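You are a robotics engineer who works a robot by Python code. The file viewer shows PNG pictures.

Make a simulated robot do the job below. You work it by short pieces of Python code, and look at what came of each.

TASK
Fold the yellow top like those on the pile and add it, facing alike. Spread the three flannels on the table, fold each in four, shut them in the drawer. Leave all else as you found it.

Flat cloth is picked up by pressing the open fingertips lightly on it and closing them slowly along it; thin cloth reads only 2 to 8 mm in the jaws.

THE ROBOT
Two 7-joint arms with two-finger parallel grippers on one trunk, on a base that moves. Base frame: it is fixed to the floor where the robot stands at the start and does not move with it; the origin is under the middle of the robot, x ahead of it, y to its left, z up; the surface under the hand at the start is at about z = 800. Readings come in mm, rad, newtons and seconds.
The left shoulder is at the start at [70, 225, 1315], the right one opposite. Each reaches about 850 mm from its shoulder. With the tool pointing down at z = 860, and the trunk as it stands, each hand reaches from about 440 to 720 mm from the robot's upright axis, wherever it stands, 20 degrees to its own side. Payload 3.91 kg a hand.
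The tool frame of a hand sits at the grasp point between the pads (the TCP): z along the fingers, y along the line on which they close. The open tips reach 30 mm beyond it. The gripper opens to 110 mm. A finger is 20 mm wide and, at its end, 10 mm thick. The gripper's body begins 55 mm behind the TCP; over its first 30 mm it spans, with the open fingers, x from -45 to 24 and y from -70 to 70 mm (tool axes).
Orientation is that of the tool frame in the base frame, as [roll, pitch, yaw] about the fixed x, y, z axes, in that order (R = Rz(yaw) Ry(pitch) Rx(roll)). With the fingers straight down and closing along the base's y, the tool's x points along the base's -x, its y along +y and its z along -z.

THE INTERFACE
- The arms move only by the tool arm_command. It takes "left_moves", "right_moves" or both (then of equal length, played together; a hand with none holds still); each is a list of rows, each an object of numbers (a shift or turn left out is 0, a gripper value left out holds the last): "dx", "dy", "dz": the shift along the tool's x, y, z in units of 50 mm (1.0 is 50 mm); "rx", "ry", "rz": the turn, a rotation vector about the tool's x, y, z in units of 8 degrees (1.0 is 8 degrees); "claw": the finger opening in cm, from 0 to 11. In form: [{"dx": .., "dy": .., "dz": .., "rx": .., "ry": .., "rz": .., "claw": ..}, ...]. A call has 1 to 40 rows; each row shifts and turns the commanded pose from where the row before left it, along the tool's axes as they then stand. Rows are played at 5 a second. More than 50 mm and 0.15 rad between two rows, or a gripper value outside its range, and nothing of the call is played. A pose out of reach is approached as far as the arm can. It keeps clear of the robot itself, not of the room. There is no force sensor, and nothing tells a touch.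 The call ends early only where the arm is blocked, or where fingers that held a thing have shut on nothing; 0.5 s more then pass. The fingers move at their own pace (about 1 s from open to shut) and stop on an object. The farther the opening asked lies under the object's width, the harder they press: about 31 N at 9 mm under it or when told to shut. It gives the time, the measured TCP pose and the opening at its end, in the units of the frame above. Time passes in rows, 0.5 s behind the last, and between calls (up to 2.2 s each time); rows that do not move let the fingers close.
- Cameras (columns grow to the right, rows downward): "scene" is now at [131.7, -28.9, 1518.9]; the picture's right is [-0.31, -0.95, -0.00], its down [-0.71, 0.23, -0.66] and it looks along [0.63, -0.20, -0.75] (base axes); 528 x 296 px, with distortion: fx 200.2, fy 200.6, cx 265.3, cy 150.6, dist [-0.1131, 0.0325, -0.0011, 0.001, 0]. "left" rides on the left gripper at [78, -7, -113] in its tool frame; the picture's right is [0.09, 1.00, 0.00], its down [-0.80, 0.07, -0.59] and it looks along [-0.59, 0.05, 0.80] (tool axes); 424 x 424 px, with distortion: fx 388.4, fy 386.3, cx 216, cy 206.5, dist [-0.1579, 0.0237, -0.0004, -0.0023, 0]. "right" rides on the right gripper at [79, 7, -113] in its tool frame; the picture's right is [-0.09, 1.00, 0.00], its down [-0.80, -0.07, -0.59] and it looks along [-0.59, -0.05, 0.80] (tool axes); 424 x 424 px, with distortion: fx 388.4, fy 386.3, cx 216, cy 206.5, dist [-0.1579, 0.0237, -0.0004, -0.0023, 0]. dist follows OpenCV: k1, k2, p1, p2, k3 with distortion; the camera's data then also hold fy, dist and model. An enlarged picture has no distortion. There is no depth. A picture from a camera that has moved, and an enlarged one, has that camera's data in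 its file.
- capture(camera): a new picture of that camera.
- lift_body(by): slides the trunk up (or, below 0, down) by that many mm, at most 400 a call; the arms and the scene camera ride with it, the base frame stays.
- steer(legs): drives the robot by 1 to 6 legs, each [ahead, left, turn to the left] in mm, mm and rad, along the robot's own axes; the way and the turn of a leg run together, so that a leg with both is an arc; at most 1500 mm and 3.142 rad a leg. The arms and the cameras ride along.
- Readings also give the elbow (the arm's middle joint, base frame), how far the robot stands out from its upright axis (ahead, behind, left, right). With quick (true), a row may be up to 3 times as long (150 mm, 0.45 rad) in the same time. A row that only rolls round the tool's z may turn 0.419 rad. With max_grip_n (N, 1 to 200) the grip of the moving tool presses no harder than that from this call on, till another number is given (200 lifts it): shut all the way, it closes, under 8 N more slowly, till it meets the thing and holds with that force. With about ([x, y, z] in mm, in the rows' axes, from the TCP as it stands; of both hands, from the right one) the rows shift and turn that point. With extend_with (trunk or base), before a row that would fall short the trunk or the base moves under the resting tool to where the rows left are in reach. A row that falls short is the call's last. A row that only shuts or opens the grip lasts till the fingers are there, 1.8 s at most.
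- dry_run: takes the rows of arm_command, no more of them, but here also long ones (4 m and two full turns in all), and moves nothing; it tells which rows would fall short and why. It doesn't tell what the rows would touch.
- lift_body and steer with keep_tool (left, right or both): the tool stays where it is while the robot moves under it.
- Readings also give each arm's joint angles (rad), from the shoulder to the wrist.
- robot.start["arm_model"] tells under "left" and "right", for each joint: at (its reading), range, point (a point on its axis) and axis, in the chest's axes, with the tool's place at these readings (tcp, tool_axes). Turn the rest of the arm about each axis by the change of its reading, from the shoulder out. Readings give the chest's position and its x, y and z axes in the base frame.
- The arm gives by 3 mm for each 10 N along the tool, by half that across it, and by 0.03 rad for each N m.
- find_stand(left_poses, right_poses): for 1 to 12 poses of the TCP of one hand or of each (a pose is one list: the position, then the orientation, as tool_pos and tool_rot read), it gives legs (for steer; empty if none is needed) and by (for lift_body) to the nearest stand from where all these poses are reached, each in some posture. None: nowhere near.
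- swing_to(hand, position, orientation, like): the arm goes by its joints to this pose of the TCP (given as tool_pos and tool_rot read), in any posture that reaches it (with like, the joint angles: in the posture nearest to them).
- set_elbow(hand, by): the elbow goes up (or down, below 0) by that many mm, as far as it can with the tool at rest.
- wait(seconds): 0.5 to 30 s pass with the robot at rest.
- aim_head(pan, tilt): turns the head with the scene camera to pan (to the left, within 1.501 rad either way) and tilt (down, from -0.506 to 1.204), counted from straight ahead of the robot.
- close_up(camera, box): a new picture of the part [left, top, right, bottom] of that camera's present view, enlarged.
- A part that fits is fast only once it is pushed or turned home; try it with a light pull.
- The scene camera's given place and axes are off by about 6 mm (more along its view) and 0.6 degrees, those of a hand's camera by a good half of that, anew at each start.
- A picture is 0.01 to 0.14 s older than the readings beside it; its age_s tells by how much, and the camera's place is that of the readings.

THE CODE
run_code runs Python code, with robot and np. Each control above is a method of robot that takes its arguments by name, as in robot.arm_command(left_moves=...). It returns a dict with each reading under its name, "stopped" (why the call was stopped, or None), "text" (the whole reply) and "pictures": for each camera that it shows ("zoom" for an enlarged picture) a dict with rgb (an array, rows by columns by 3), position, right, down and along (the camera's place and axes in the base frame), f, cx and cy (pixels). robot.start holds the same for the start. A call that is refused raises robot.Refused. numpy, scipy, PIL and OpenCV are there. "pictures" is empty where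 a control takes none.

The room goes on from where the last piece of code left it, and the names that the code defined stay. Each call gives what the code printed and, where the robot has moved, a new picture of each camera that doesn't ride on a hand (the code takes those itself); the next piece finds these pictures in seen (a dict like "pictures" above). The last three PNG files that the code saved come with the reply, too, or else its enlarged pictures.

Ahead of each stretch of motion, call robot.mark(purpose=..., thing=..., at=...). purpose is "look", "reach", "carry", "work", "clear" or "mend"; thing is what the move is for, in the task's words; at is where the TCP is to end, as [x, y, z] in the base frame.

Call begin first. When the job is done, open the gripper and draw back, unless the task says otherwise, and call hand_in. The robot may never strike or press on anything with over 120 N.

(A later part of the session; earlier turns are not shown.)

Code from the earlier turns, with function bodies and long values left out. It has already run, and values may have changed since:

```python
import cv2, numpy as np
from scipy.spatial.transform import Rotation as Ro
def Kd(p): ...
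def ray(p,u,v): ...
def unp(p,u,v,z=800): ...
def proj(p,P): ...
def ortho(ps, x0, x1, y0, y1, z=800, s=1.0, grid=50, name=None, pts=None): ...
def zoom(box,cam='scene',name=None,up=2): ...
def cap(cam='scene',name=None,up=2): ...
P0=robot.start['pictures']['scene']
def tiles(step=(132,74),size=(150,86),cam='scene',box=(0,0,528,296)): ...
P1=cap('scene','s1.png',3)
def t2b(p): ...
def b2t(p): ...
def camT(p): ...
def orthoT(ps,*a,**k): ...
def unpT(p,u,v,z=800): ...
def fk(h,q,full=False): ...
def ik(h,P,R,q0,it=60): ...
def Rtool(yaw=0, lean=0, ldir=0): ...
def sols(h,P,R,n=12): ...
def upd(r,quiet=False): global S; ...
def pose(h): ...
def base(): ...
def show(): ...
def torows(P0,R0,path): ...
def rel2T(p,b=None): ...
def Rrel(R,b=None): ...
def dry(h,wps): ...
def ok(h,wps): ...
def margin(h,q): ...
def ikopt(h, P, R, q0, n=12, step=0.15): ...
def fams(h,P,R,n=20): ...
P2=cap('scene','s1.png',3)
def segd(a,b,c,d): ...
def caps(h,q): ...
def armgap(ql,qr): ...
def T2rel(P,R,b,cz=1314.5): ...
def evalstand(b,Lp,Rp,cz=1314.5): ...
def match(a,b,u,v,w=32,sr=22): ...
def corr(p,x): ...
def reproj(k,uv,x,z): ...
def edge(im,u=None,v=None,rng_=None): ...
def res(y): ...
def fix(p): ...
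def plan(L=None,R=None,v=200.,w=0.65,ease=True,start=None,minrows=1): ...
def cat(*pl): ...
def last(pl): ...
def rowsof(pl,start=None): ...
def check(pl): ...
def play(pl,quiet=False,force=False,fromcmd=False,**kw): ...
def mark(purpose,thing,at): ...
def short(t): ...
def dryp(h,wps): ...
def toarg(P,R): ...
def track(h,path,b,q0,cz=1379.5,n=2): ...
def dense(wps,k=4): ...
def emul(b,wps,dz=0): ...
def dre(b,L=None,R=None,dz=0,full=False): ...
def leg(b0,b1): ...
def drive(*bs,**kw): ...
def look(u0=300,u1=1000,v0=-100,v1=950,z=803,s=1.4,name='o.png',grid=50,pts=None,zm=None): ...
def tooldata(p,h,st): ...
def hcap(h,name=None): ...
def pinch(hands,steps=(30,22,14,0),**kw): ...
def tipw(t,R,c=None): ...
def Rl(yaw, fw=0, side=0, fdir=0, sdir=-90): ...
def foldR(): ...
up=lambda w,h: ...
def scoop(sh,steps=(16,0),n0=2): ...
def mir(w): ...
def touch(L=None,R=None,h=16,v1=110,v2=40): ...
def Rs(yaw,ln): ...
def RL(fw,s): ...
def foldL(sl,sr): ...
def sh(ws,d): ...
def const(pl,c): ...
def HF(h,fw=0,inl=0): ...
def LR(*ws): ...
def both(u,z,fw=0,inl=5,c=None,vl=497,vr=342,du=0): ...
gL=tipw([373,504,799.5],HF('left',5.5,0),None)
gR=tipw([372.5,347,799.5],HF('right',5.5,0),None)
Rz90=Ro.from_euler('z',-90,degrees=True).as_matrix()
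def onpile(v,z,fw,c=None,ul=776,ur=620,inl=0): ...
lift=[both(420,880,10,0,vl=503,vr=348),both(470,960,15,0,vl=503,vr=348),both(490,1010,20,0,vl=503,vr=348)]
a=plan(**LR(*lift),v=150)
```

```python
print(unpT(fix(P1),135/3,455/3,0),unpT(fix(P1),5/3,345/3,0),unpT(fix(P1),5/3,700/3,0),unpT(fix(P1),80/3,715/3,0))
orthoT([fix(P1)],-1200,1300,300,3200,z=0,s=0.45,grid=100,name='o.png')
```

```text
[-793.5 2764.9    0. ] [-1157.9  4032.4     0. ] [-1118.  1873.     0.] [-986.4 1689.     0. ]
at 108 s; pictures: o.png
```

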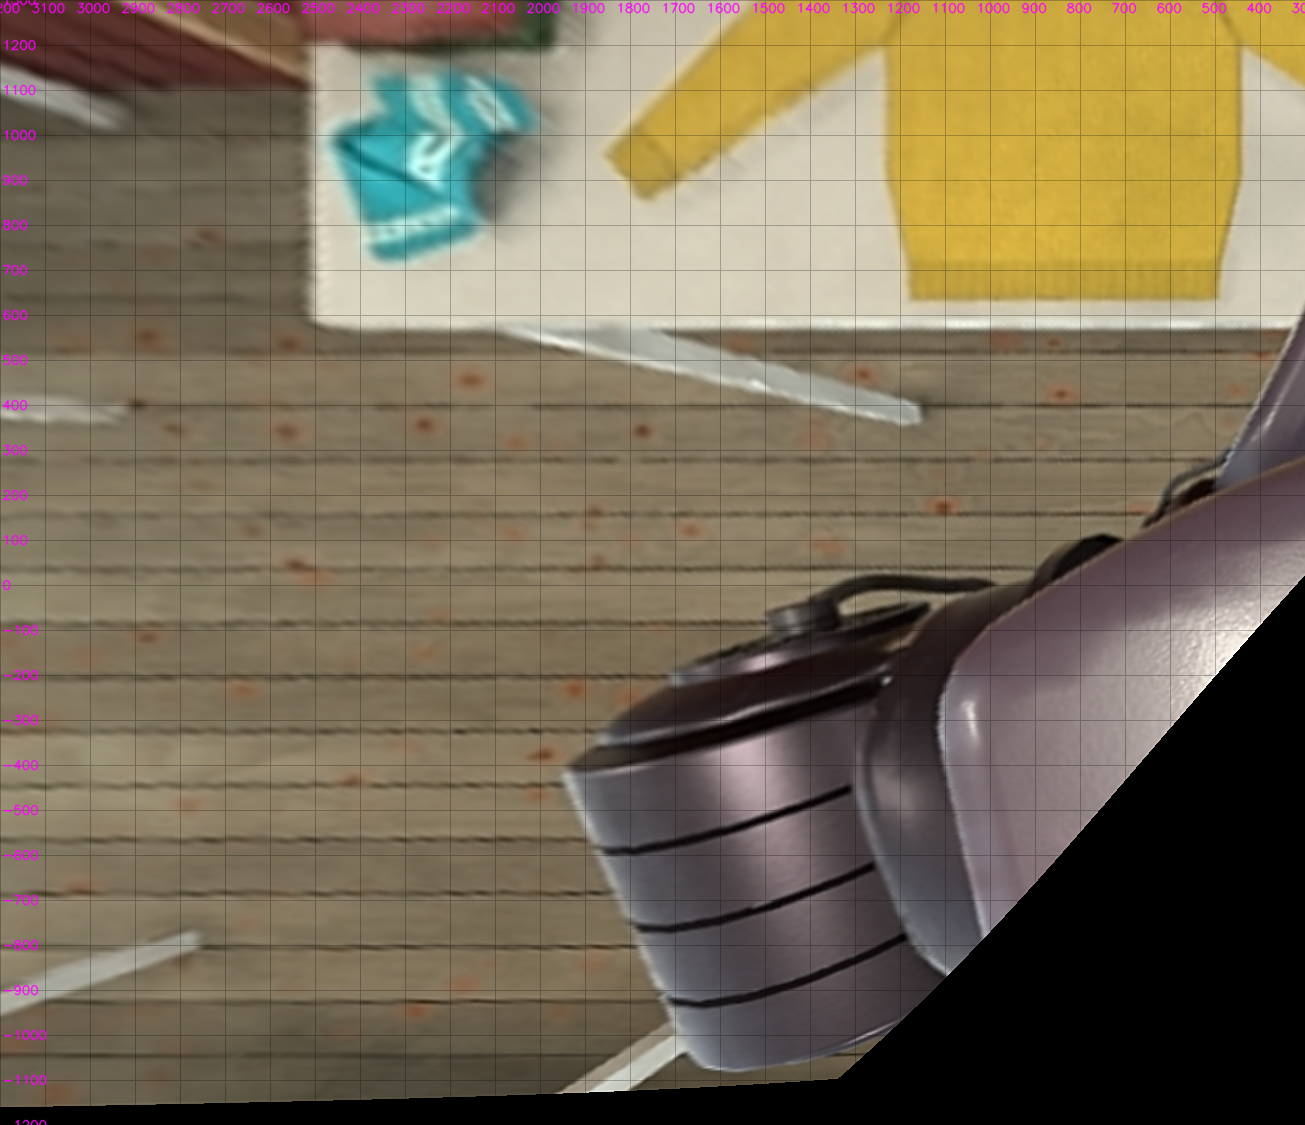

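```python
mark('carry','folded yellow top: onto the pile',[698,1135,885])
r=play(plan(**LR(*lift),v=150))
upd(robot.lift_body(by=84))
Rc=hcap('right','r.png');Lc=hcap('left','l.png')
z=zoom([220,120,350,240],name='z.png')
```

```text
t 110.0 stopped None base(T) [  7.2 425.2   0.1] chest z 1356.6 out [510.0, 260.0, 420.0, 420.0]
  left P [ 483.9  503.5 1030.1] z-axis [0.33, 0.01, -0.94] open 6.6 q [1.49, 0.51, -1.71, 1.87, -1.35, -0.46, 1.34] elb [ 348.2  780.3 1332. ]
  right P [ 483.1  347.7 1030.4] z-axis [0.33, -0.01, -0.94] open 6.6 q [1.5, 0.52, -1.73, 1.88, -1.34, -0.45, 1.34] elb [ 348.9   70.8 1334. ]
  err {'left': array([ 4.2,  0.5, -8.1]), 'right': array([ 3.3, -0.3, -7.8])} rows 9
t 112.0 stopped None base(T) [  7.2 425.2   0.1] chest z 1439.5 out [510.0, 260.0, 420.0, 420.0]
  left P [ 483.8  502.7 1113.7] z-axis [0.33, 0.01, -0.94] open 6.6 q [1.48, 0.51, -1.71, 1.87, -1.35, -0.46, 1.34] elb [ 348.4  779.3 1414. ]
  right P [ 483.4  347.4 1113.5] z-axis [0.33, -0.01, -0.94] open 6.6 q [1.5, 0.52, -1.73, 1.88, -1.33, -0.45, 1.35] elb [ 348.9   70.8 1419. ]
at 114 s; pictures: scene, r.png, l.png, z.png
```

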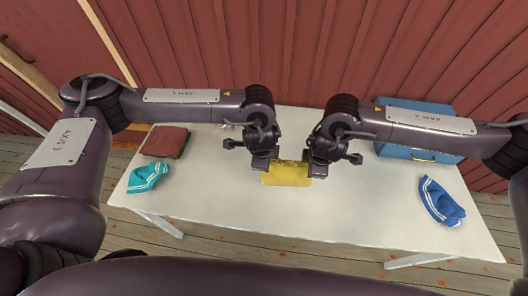

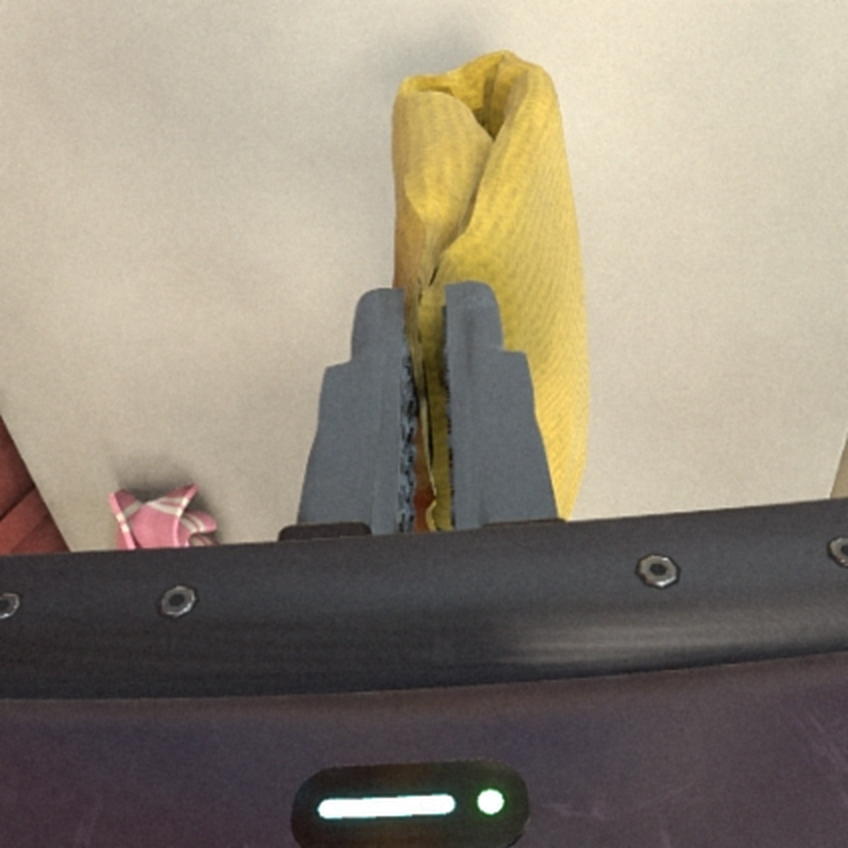

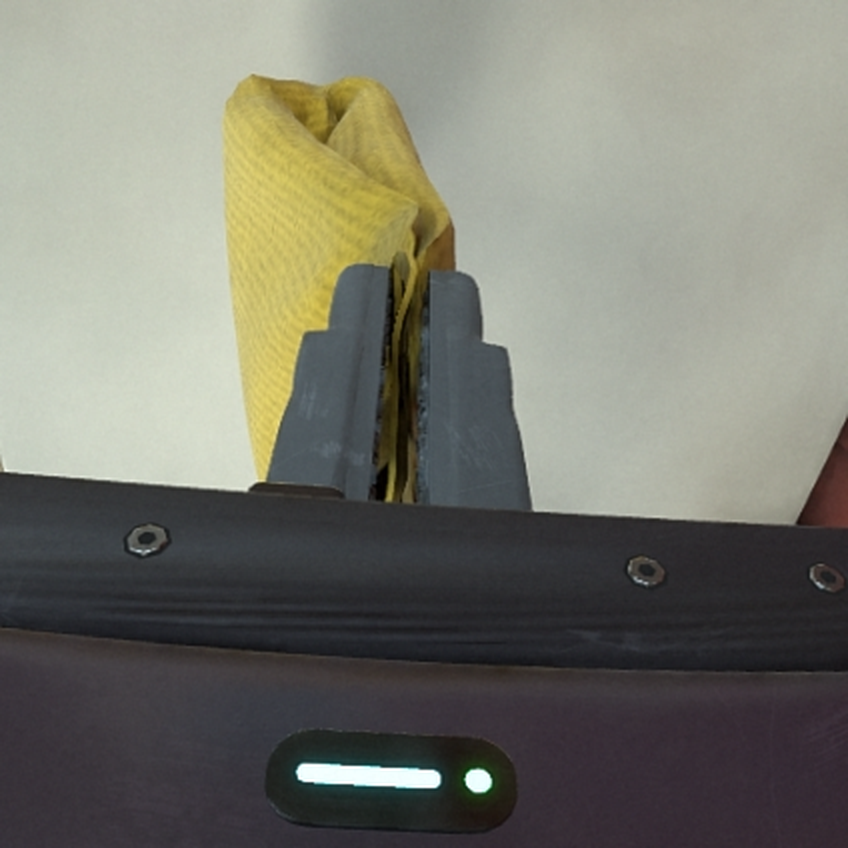

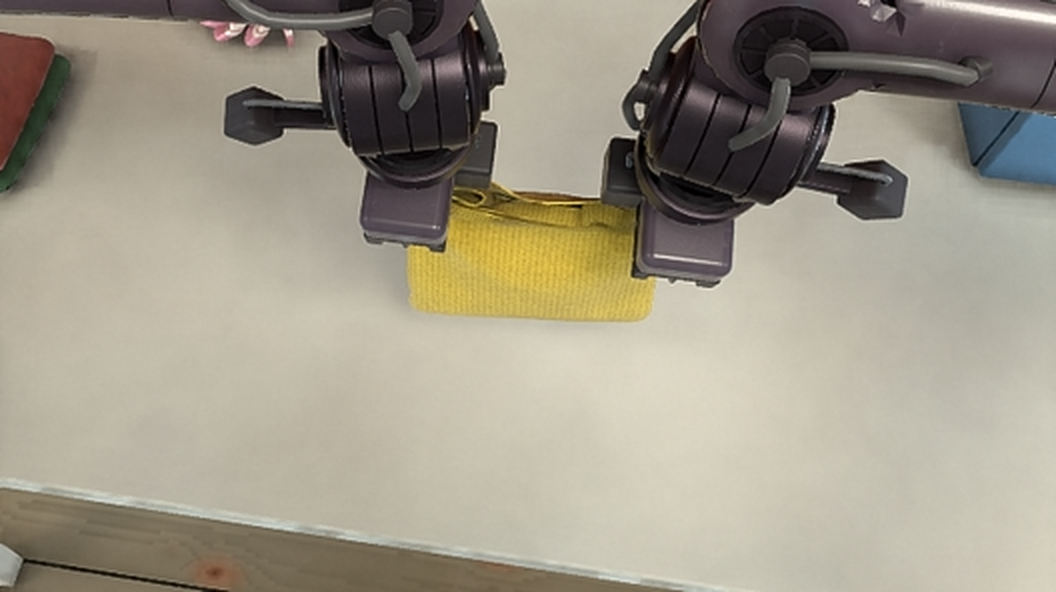

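```python
drive([-30,1130,-5])
V5=look(330,1100,650,1300,z=803,s=1.5)
cap('scene','s.png',2);
```

```text
t 118.0 stopped None base(T) [ -32.8 1143.3   -3.7] chest z 1439.5 out [510.0, 260.0, 420.0, 420.0]
  left P [ 445.7 1192.1 1114. ] z-axis [0.33, -0.01, -0.94] open 6.6 q [1.49, 0.51, -1.71, 1.87, -1.36, -0.46, 1.34] elb [ 330.2 1474.7 1414. ]
  right P [ 434.5 1037.3 1114. ] z-axis [0.33, -0.03, -0.94] open 6.6 q [1.5, 0.52, -1.73, 1.88, -1.34, -0.45, 1.34] elb [ 280.4  767.4 1419. ]
  took 6.0 [[-67.59, 702.74, -0.09]]
at 119 s; pictures: scene, o.png, s.png
```

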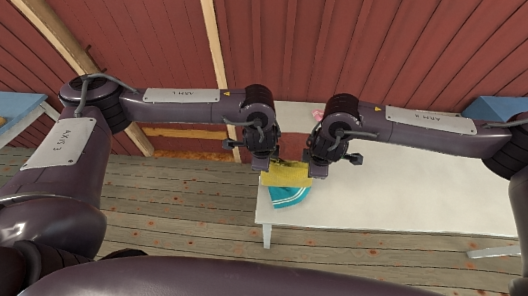

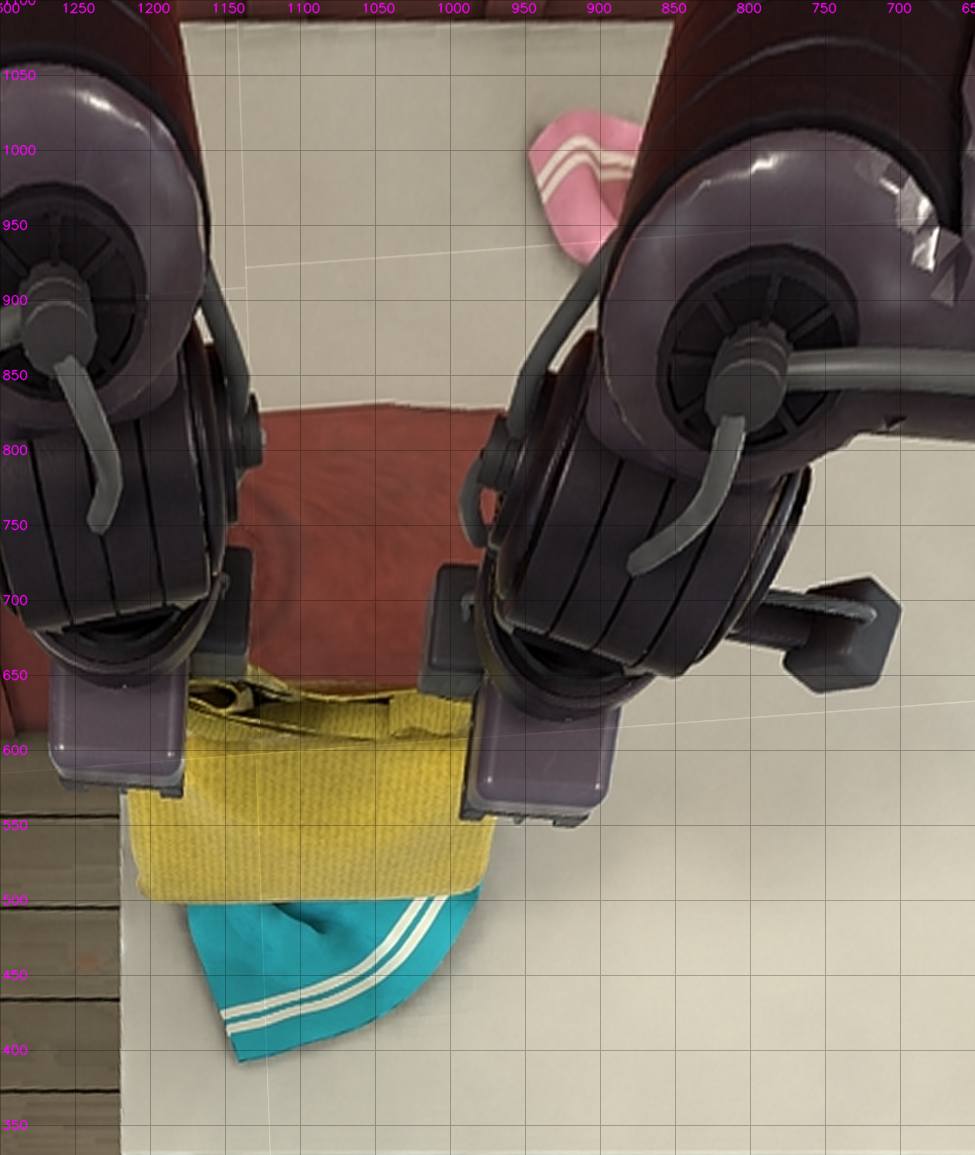

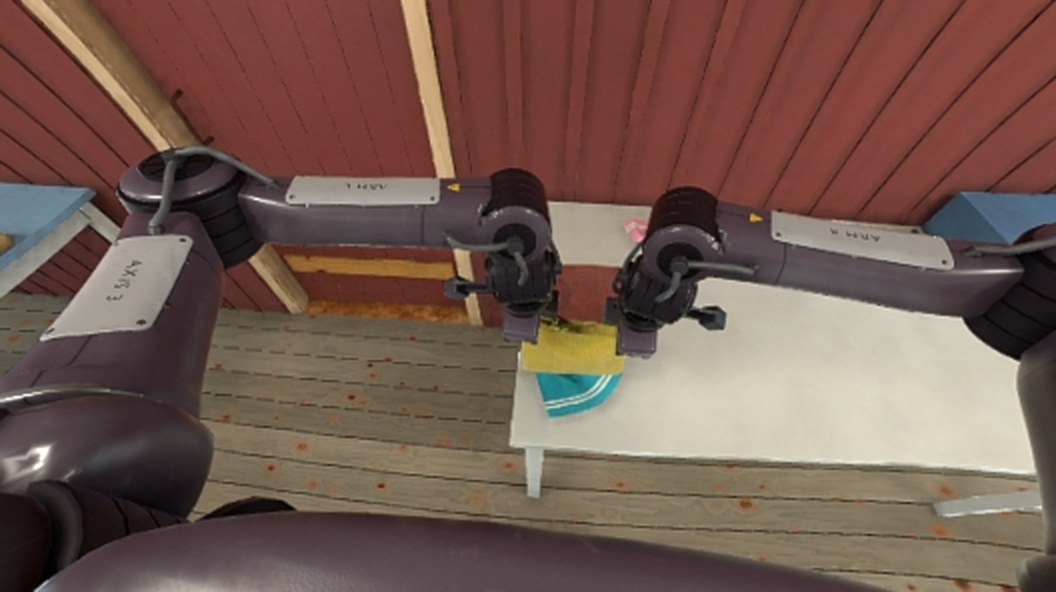

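```python
drive([160,1520,-45],[485,1545,-65])
V6=look(450,950,800,1300,z=845,s=2)
Rc=hcap('right','r.png');Lc=hcap('left','l.png')
```

```text
t 123.7 stopped None base(T) [ 471.1 1532.2  -64.7] chest z 1439.6 out [510.0, 260.0, 420.0, 420.0]
  left P [ 745.4 1136.2 1115.8] z-axis [0.15, -0.3, -0.94] open 6.6 q [1.49, 0.51, -1.71, 1.87, -1.36, -0.46, 1.34] elb [ 939.9 1375.6 1414. ]
  right P [ 605.2 1070.  1115.1] z-axis [0.14, -0.3, -0.94] open 6.6 q [1.51, 0.52, -1.73, 1.88, -1.34, -0.45, 1.35] elb [ 299.5 1070.6 1419. ]
  took 5.7 [[20.74, 431.94, -0.72], [166.78, 281.99, -0.35]]
at 125 s; pictures: scene, o.png, r.png, l.png
```

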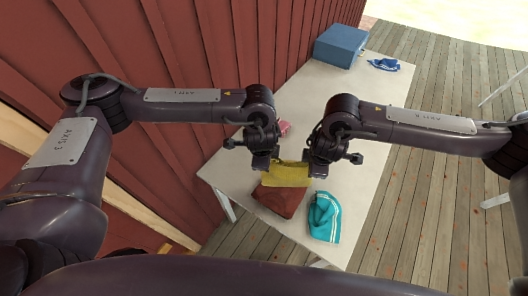

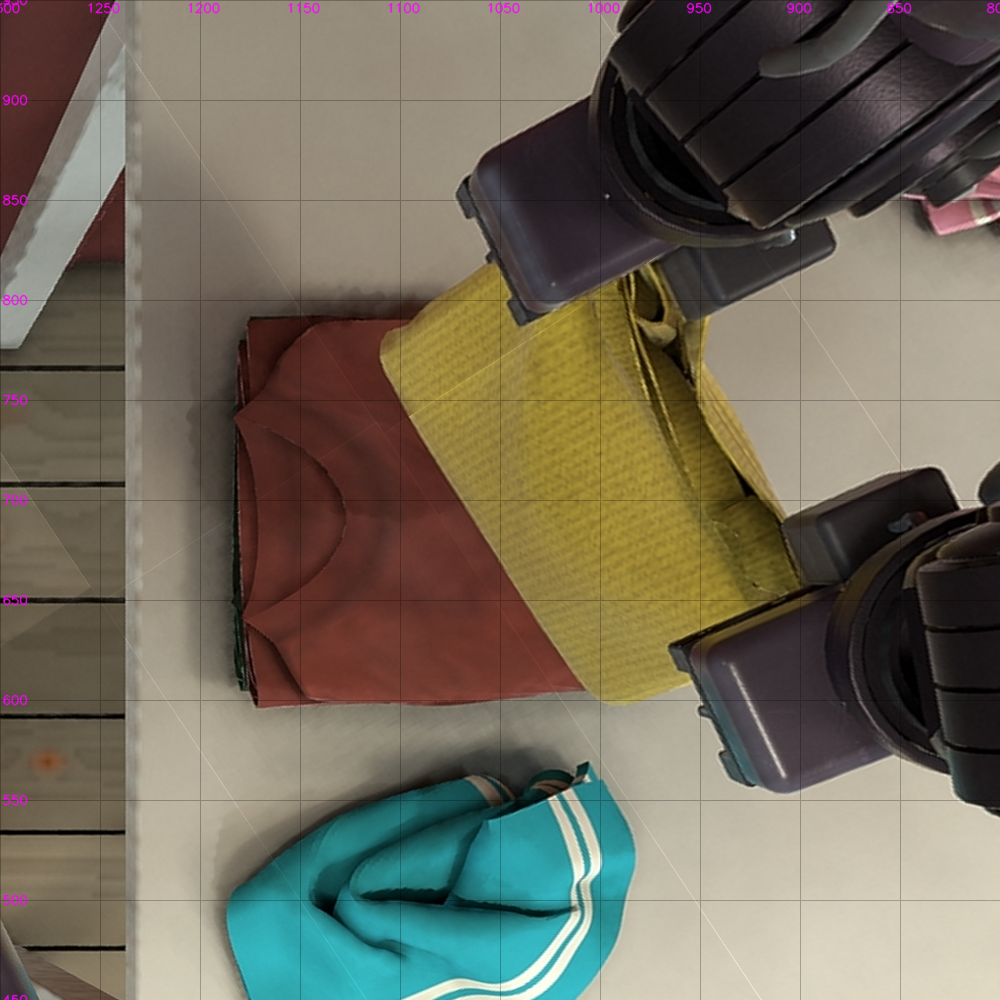

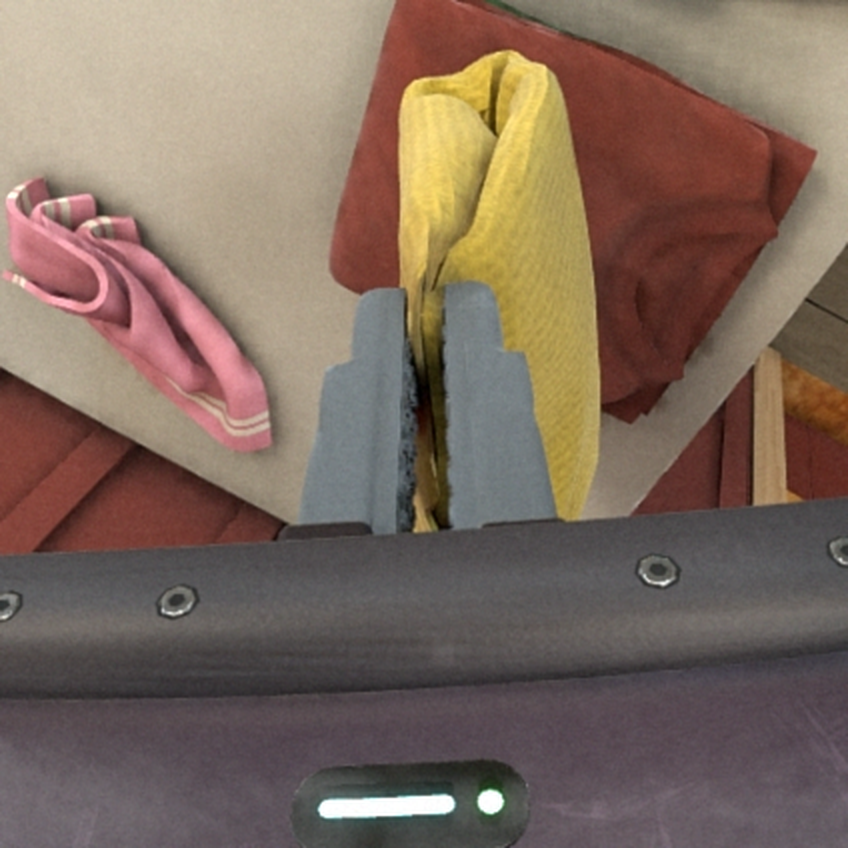

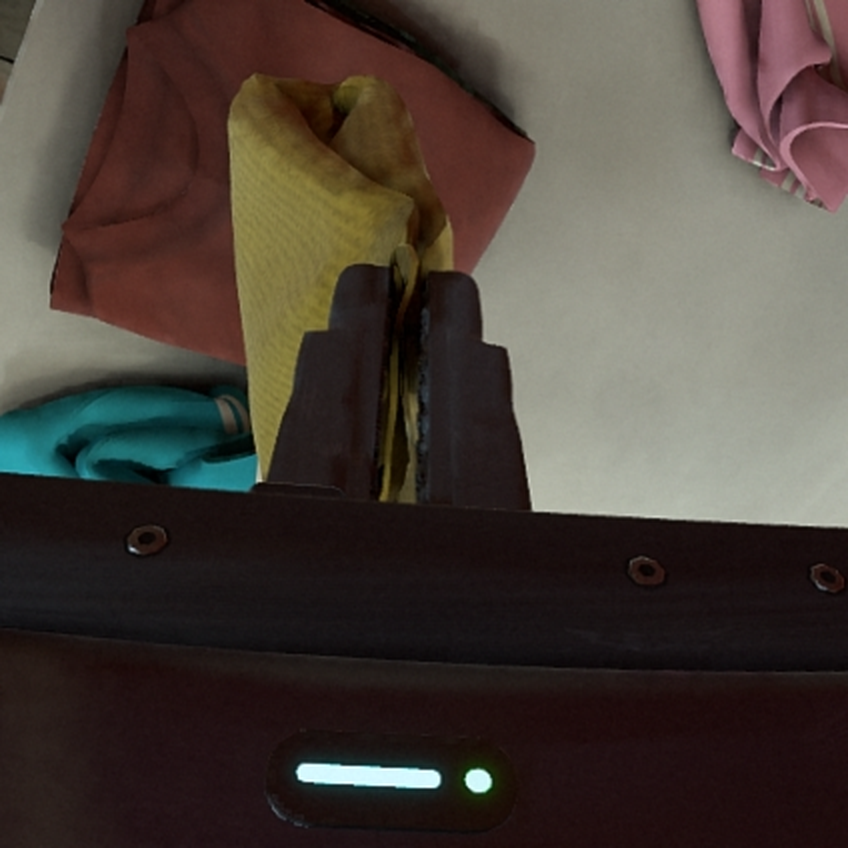

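```python
z1=zoom([246,178,312,224],name='z1.png',up=3)
z2=zoom([270,60,424,220],'right','z2.png',2)
z3=zoom([10,0,150,160],'left','z3.png',2)
```

```text
at 125 s; pictures: z1.png, z2.png, z3.png
```

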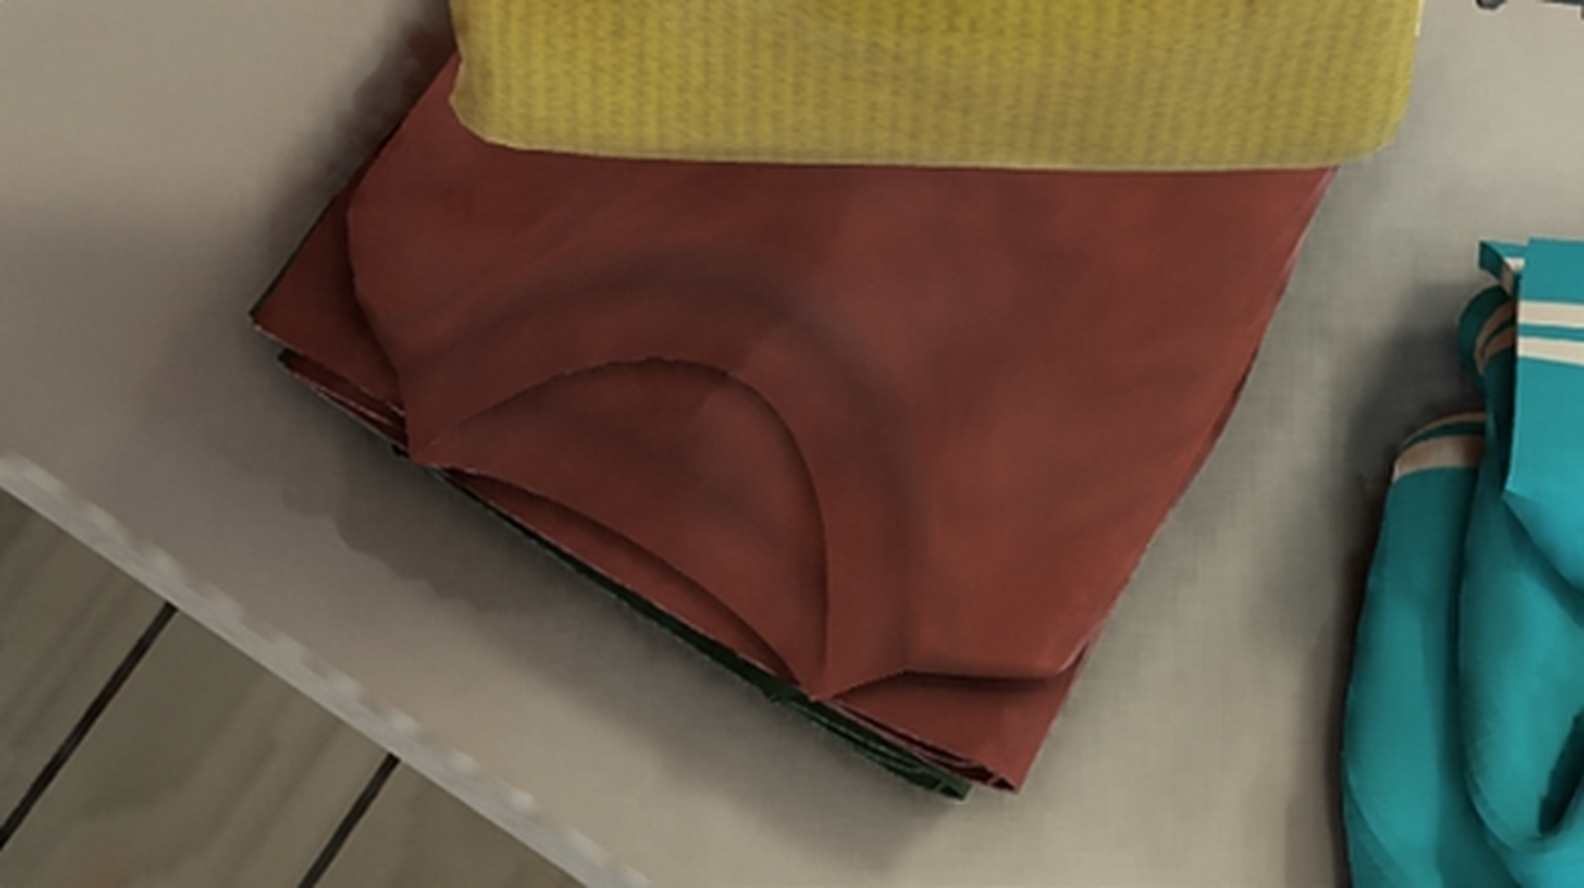

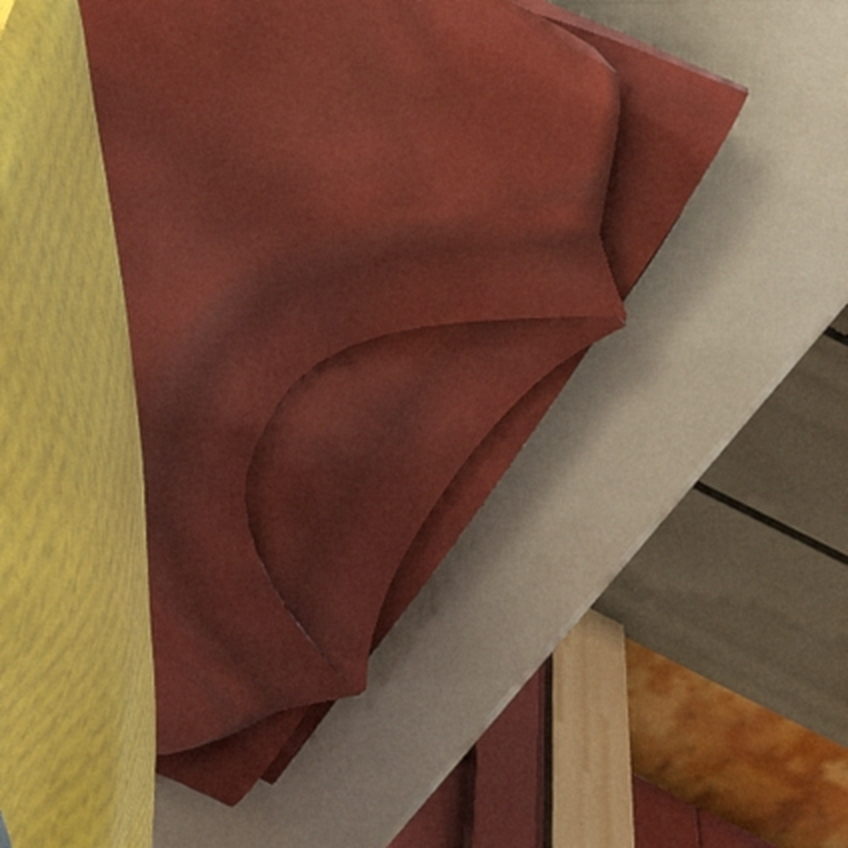

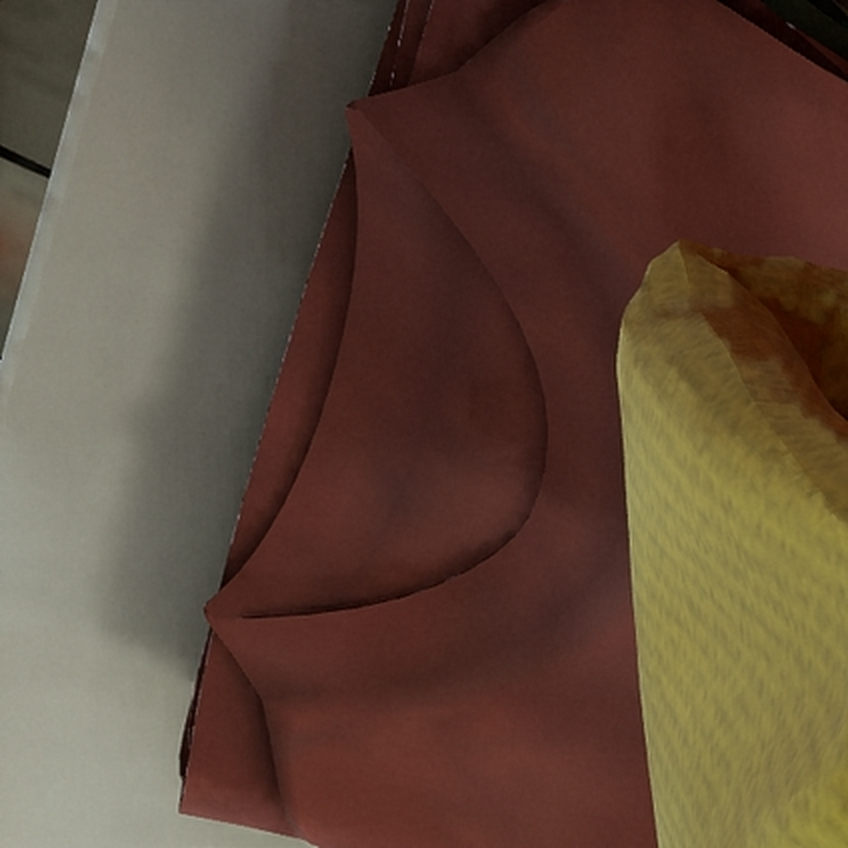

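```python
def pair(u,v,z,p,fw=0,inl=0,c=None,w=78):
    """both hands holding an edge; p = pair direction (deg), w = half spacing"""
    Rz=Ro.from_euler('z',p,degrees=True).as_matrix();o=Rz@np.array([0,w,0.]);t=np.array([u,v,z],float)
    return tipw(t+o,Rz@HF('left',fw,inl),c),tipw(t-o,Rz@HF('right',fw,inl),c)
def dre2(b,ws,dz=0,full=False):
    k=LR(*ws);return dre(b,[w[:2] for w in k['L']],[w[:2] for w in k['R']],dz,full)
for b in([150,740,-45],[150,780,-48],[150,700,-40],[170,760,-50]):
    ws=[pair(480,330,1060,-90,15),pair(480,300,1000,-90,15),pair(480,370,950,-90,20),pair(480,440,885,-90,28),pair(480,485,820,-90,35),pair(480,530,830,-90,20),pair(480,520,900,-90,10)]
    print(b,dre2(b,ws))
```

```text
[150, 740, -45] r16 meets body/16.0 (of 20)
[150, 780, -48] ok (of 20)
[150, 700, -40] r16 meets body/10.0 (of 21)
[170, 760, -50] ok (of 20)
at 125 s; pictures: scene
```

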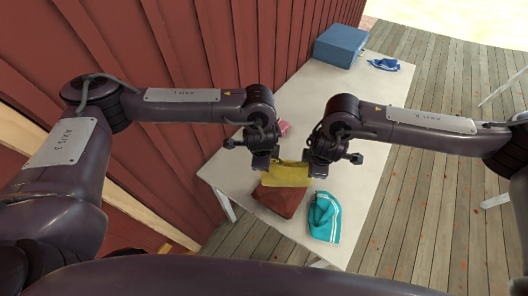

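```python
def tri(*obs):
    A=np.zeros((3,3));bb=np.zeros(3);ls=[]
    for p,u,v in obs:
        d=ray(p,u,v);d=d/np.linalg.norm(d);Mx=np.eye(3)-np.outer(d,d);A+=Mx;bb+=Mx@p['position'];ls.append((Mx,p['position']))
    X=np.linalg.solve(A,bb);return b2t(X),[round(float(np.linalg.norm(Mx@(X-o))),1) for Mx,o in ls]
Z1=fix(z1)
print('near hem',tri((Z1,1018/3,790/3),(Lc,26,154),(Rc,408,76)))
print('far hem',tri((Z1,252/3,315/3),(Rc,316,210.5)))
print('tip near',tri((Z1,820/3,697/3),(Rc,389,118),(Lc,31,115.5)))
print('tip far',tri((Z1,413/3,460/3),(Rc,341,189),(Lc,64,14)))
print('far fold corner',tri((Rc,165.5,136),(Lc,267.5,74)))
zp=zoom([0,70,160,240],'right','z2.png',2);PINKR=(Rc,zp);PILEV=(V6,Rc,Lc)
zt=zoom([295,185,365,250],name='z1.png',up=3)
mark('mend','yellow top: folded back out, take it back to turn it over',[480,485,845])
drive([160,1520,-45],[-30,1130,-35],[160,770,-49])
cap('scene','s.png');
```

```text
near hem (array([ 599.2, 1167.1,  835.5]), [3.0, 0.8, 3.7])
far hem (array([ 795.9, 1169.6,  827.6]), [0.1, 0.1])
tip near (array([ 643.3, 1174.5,  838.8]), [2.7, 3.5, 1.0])
tip far (array([ 745.2, 1178.2,  834.8]), [2.0, 2.6, 0.7])
far fold corner (array([781.2, 968.9, 850.1]), [2.3, 2.3])
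t 132.8 stopped None base(T) [159.4 774.5 -48.7] chest z 1439.5 out [510.0, 260.0, 420.0, 420.0]
  left P [ 533.   464.1 1114.3] z-axis [0.23, -0.24, -0.94] open 6.6 q [1.49, 0.51, -1.71, 1.87, -1.36, -0.46, 1.34] elb [ 653.2  748.2 1414. ]
  right P [ 415.9  362.7 1113.7] z-axis [0.21, -0.25, -0.94] open 6.6 q [1.5, 0.52, -1.73, 1.88, -1.34, -0.45, 1.35] elb [ 118.  282. 1419.]
  took 9.1 [[-169.89, -262.71, 0.34], [105.27, -421.42, 0.17], [383.04, -140.75, -0.24]]
at 134 s; pictures: scene, z2.png, z1.png, s.png
```

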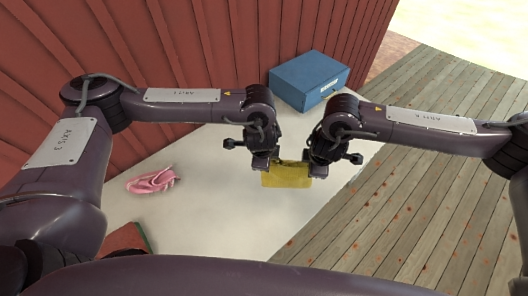

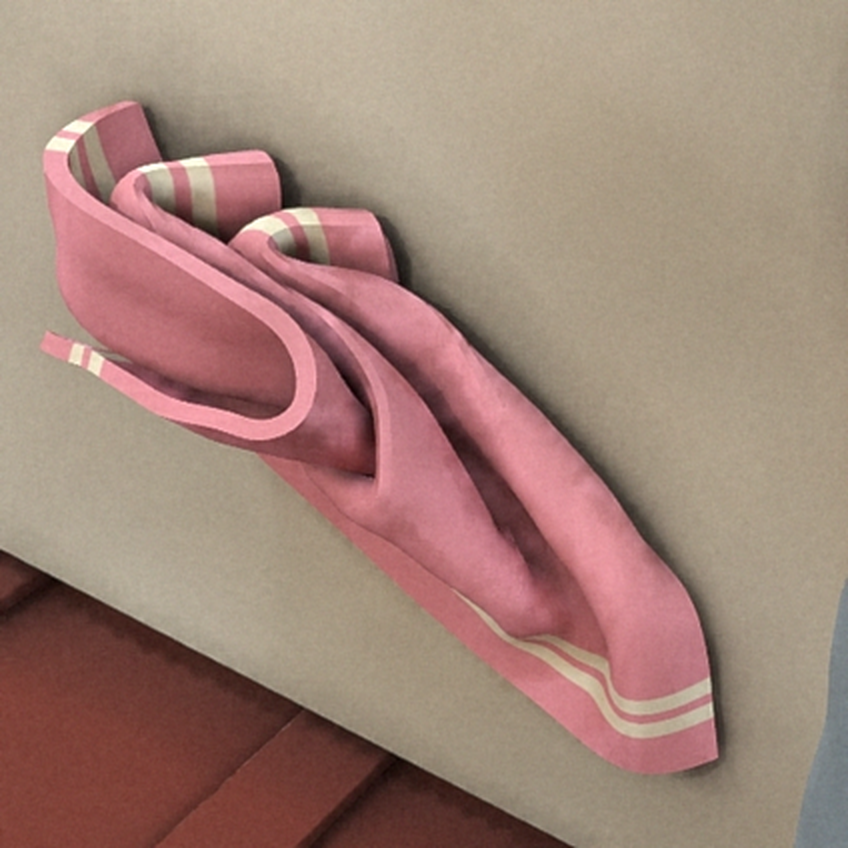

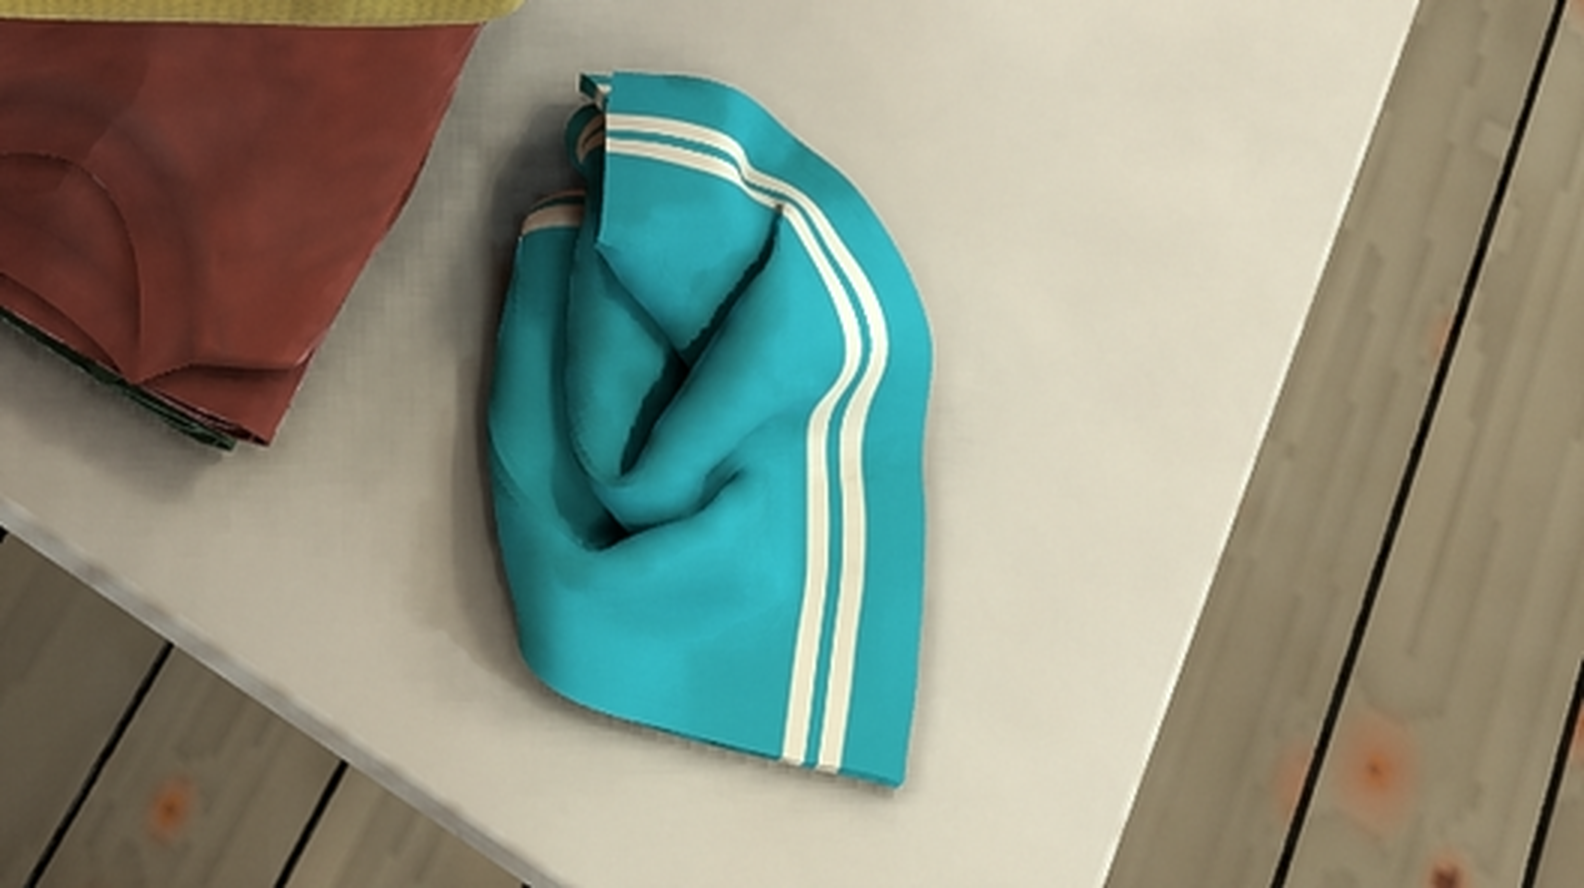

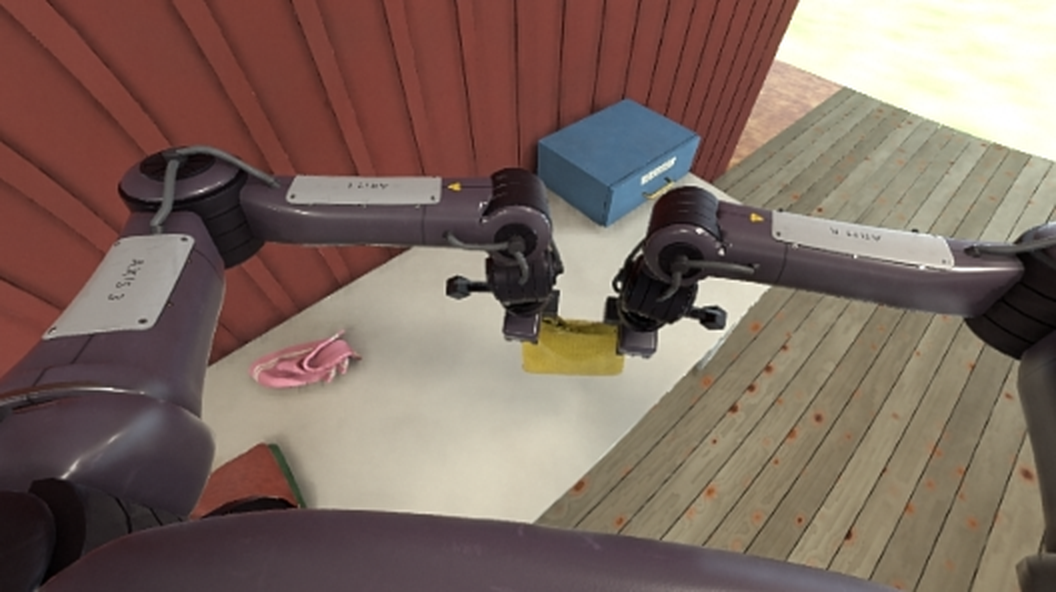

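```python
ws=[pair(480,375,1075,-62,18),pair(480,335,1050,-76,16),pair(480,300,1003,-90,15),pair(480,365,955,-90,20),pair(480,440,890,-90,28),pair(480,485,826,-90,35)]
a=plan(**LR(*ws),v=140)
r=play(a)
V=look(330,650,200,600,z=815,s=2)
Rc=hcap('right','r.png');Lc=hcap('left','l.png')
```

```text
t 139.4 stopped None base(T) [159.4 774.5 -48.7] chest z 1440.0 out [490.0, 260.0, 470.0, 290.0]
  left P [558.7 502.6 850.5] z-axis [0.0, -0.57, -0.82] open 6.2 q [1.01, 0.62, -2.16, 1.4, 0.04, -0.28, -0.14] elb [ 636.6  814.3 1296. ]
  right P [402.4 502.7 850.7] z-axis [0.0, -0.57, -0.82] open 6.2 q [0.87, -0.25, -2.13, 0.95, -1.27, -0.9, 2.21] elb [ 247.3  471.3 1247. ]
  err {'left': array([ 0.7,  0.4, -0.1]), 'right': array([0.4, 0.5, 0.1])} rows 18
at 140 s; pictures: scene, o.png, r.png, l.png
```

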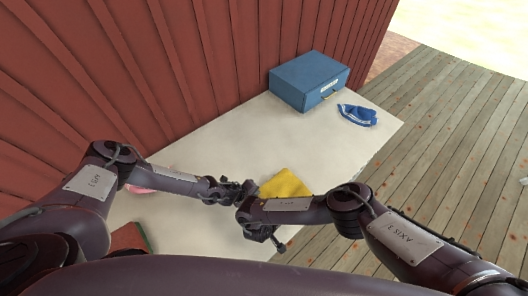

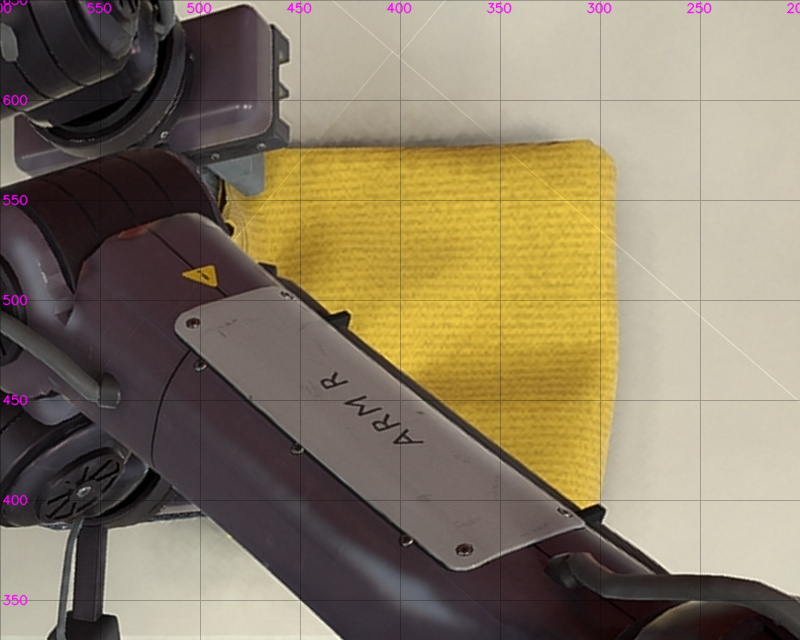

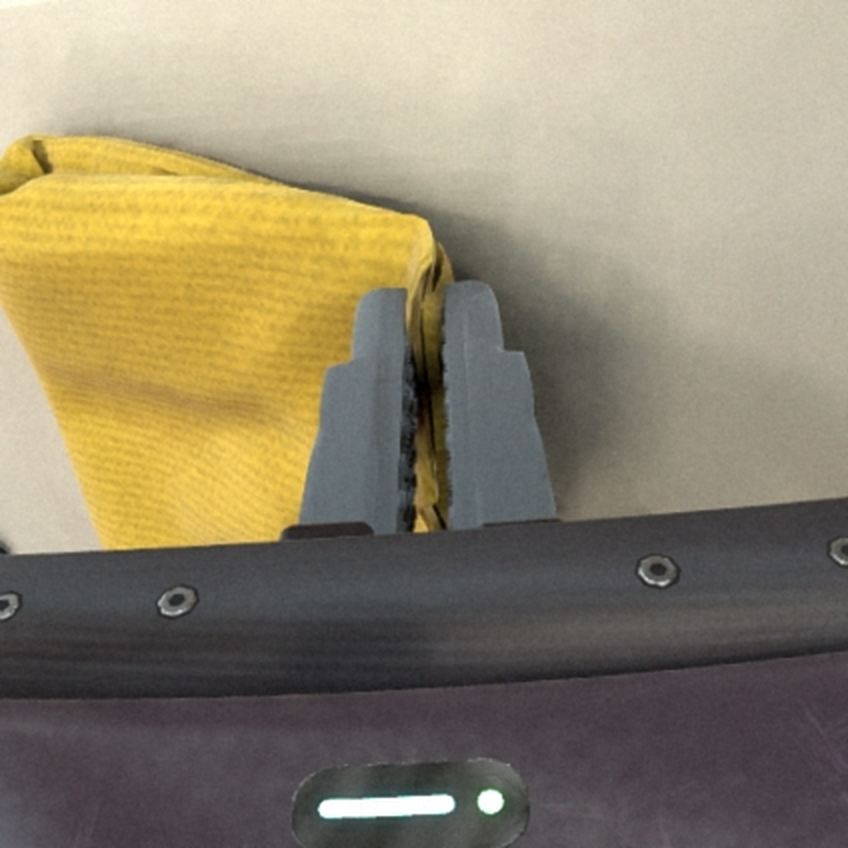

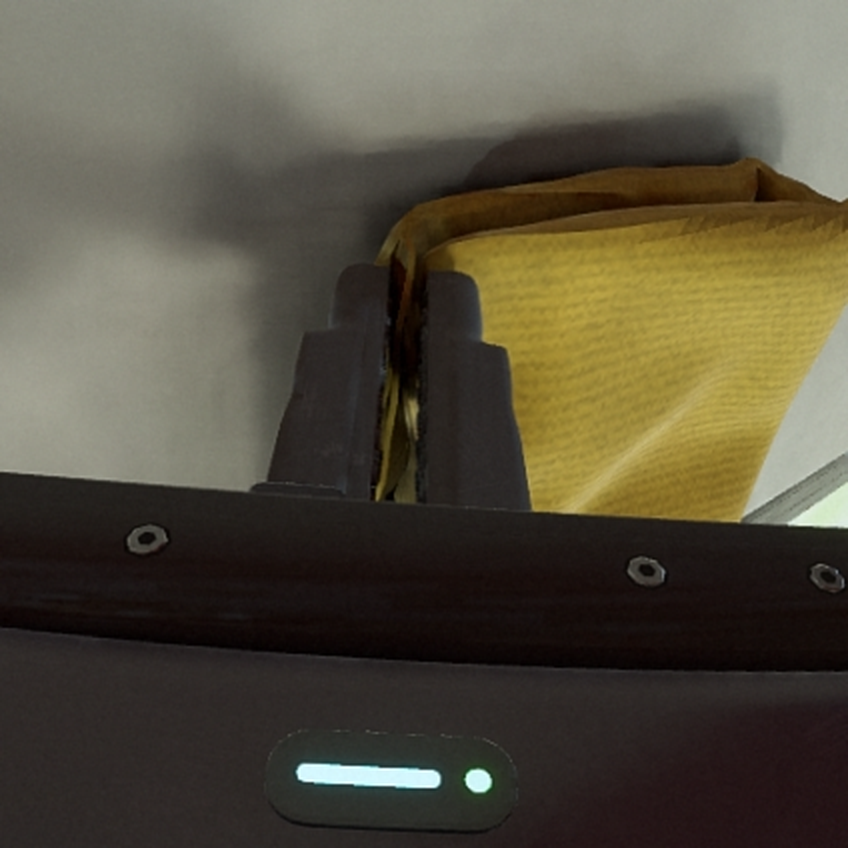

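```python
a=const(plan(**LR(pair(480,490,826,-90,30,c=24)),v=16,w=0.3,ease=False),24)
b=plan(**LR(pair(480,512,824,-90,18,c=24),pair(480,545,822,-90,8,c=24),pair(480,540,880,-88,5,c=28),pair(480,470,935,-62,5,c=30,w=95)),v=110,w=0.55,start=last(a))
mark('clear','yellow top',[480,470,965])
r=play(cat(a,b))
V=look(330,650,200,600,z=815,s=2)
for b in([150,240,45],[160,220,49],[140,280,38]):
    ws=[pair(480,470,900,40,5,w=95),pair(480,495,850,90,12),pair(480,495,809,90,12),pair(480,450,930,90,12),pair(480,330,1060,80,15),pair(500,380,1200,55,30),pair(520,440,1290,45,50)]
    print(b,dre2(b,ws,full=True)[:300])
```

```text
t 143.6 stopped None base(T) [159.4 774.5 -48.7] chest z 1440.4 out [510.0, 260.0, 450.0, 380.0]
  left P [562.1 516.1 965.3] z-axis [0.04, -0.08, -1.0] open 30.4 q [1.28, 0.57, -1.88, 1.59, -1.03, -0.32, 0.75] elb [ 652.5  774.7 1359. ]
  right P [395.2 428.1 965. ] z-axis [0.04, -0.08, -1.0] open 30.0 q [1.25, 0.34, -1.88, 1.59, -1.15, -0.4, 1.46] elb [ 156.5  312.  1343. ]
  err {'left': array([-0.6, -0.8,  0.4]), 'right': array([0.3, 0.4, 0.1])} rows 16
[150, 240, 45] left hand would fall short: row 20, 21, 22 (row 20: the arm would meet the robot's body; short by 28.0 mm and 0.035 rad; no clear posture reaches the last pose from here; it does with the base -100.0 mm ahead and 0.0 to the left; it does with the tool turned by [0.227, 0.122, 0.0] rad about the base
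[160, 220, 49] left hand would fall short: row 21, 22, 23 (row 21: the arm would meet the robot's body; short by 30.0 mm and 0.035 rad; the last pose is in reach with the trunk moved by -100.0 mm; with extend_with the robot looks for a place from which the rows are in reach)
right hand would fall short: row 24, 25
[140, 280, 38] left hand would fall short: row 20, 21, 22, 23, 24, 25, 26, 27, 28, 29 (row 20: joint 6 at its end (1 is at the shoulder); short by 10.0 mm and 0.017 rad; no clear posture reaches the last pose from here; it does with the base -100.0 mm ahead and 0.0 to the left; it does with the tool turned by [0.2
at 144 s; pictures: scene, o.png
```

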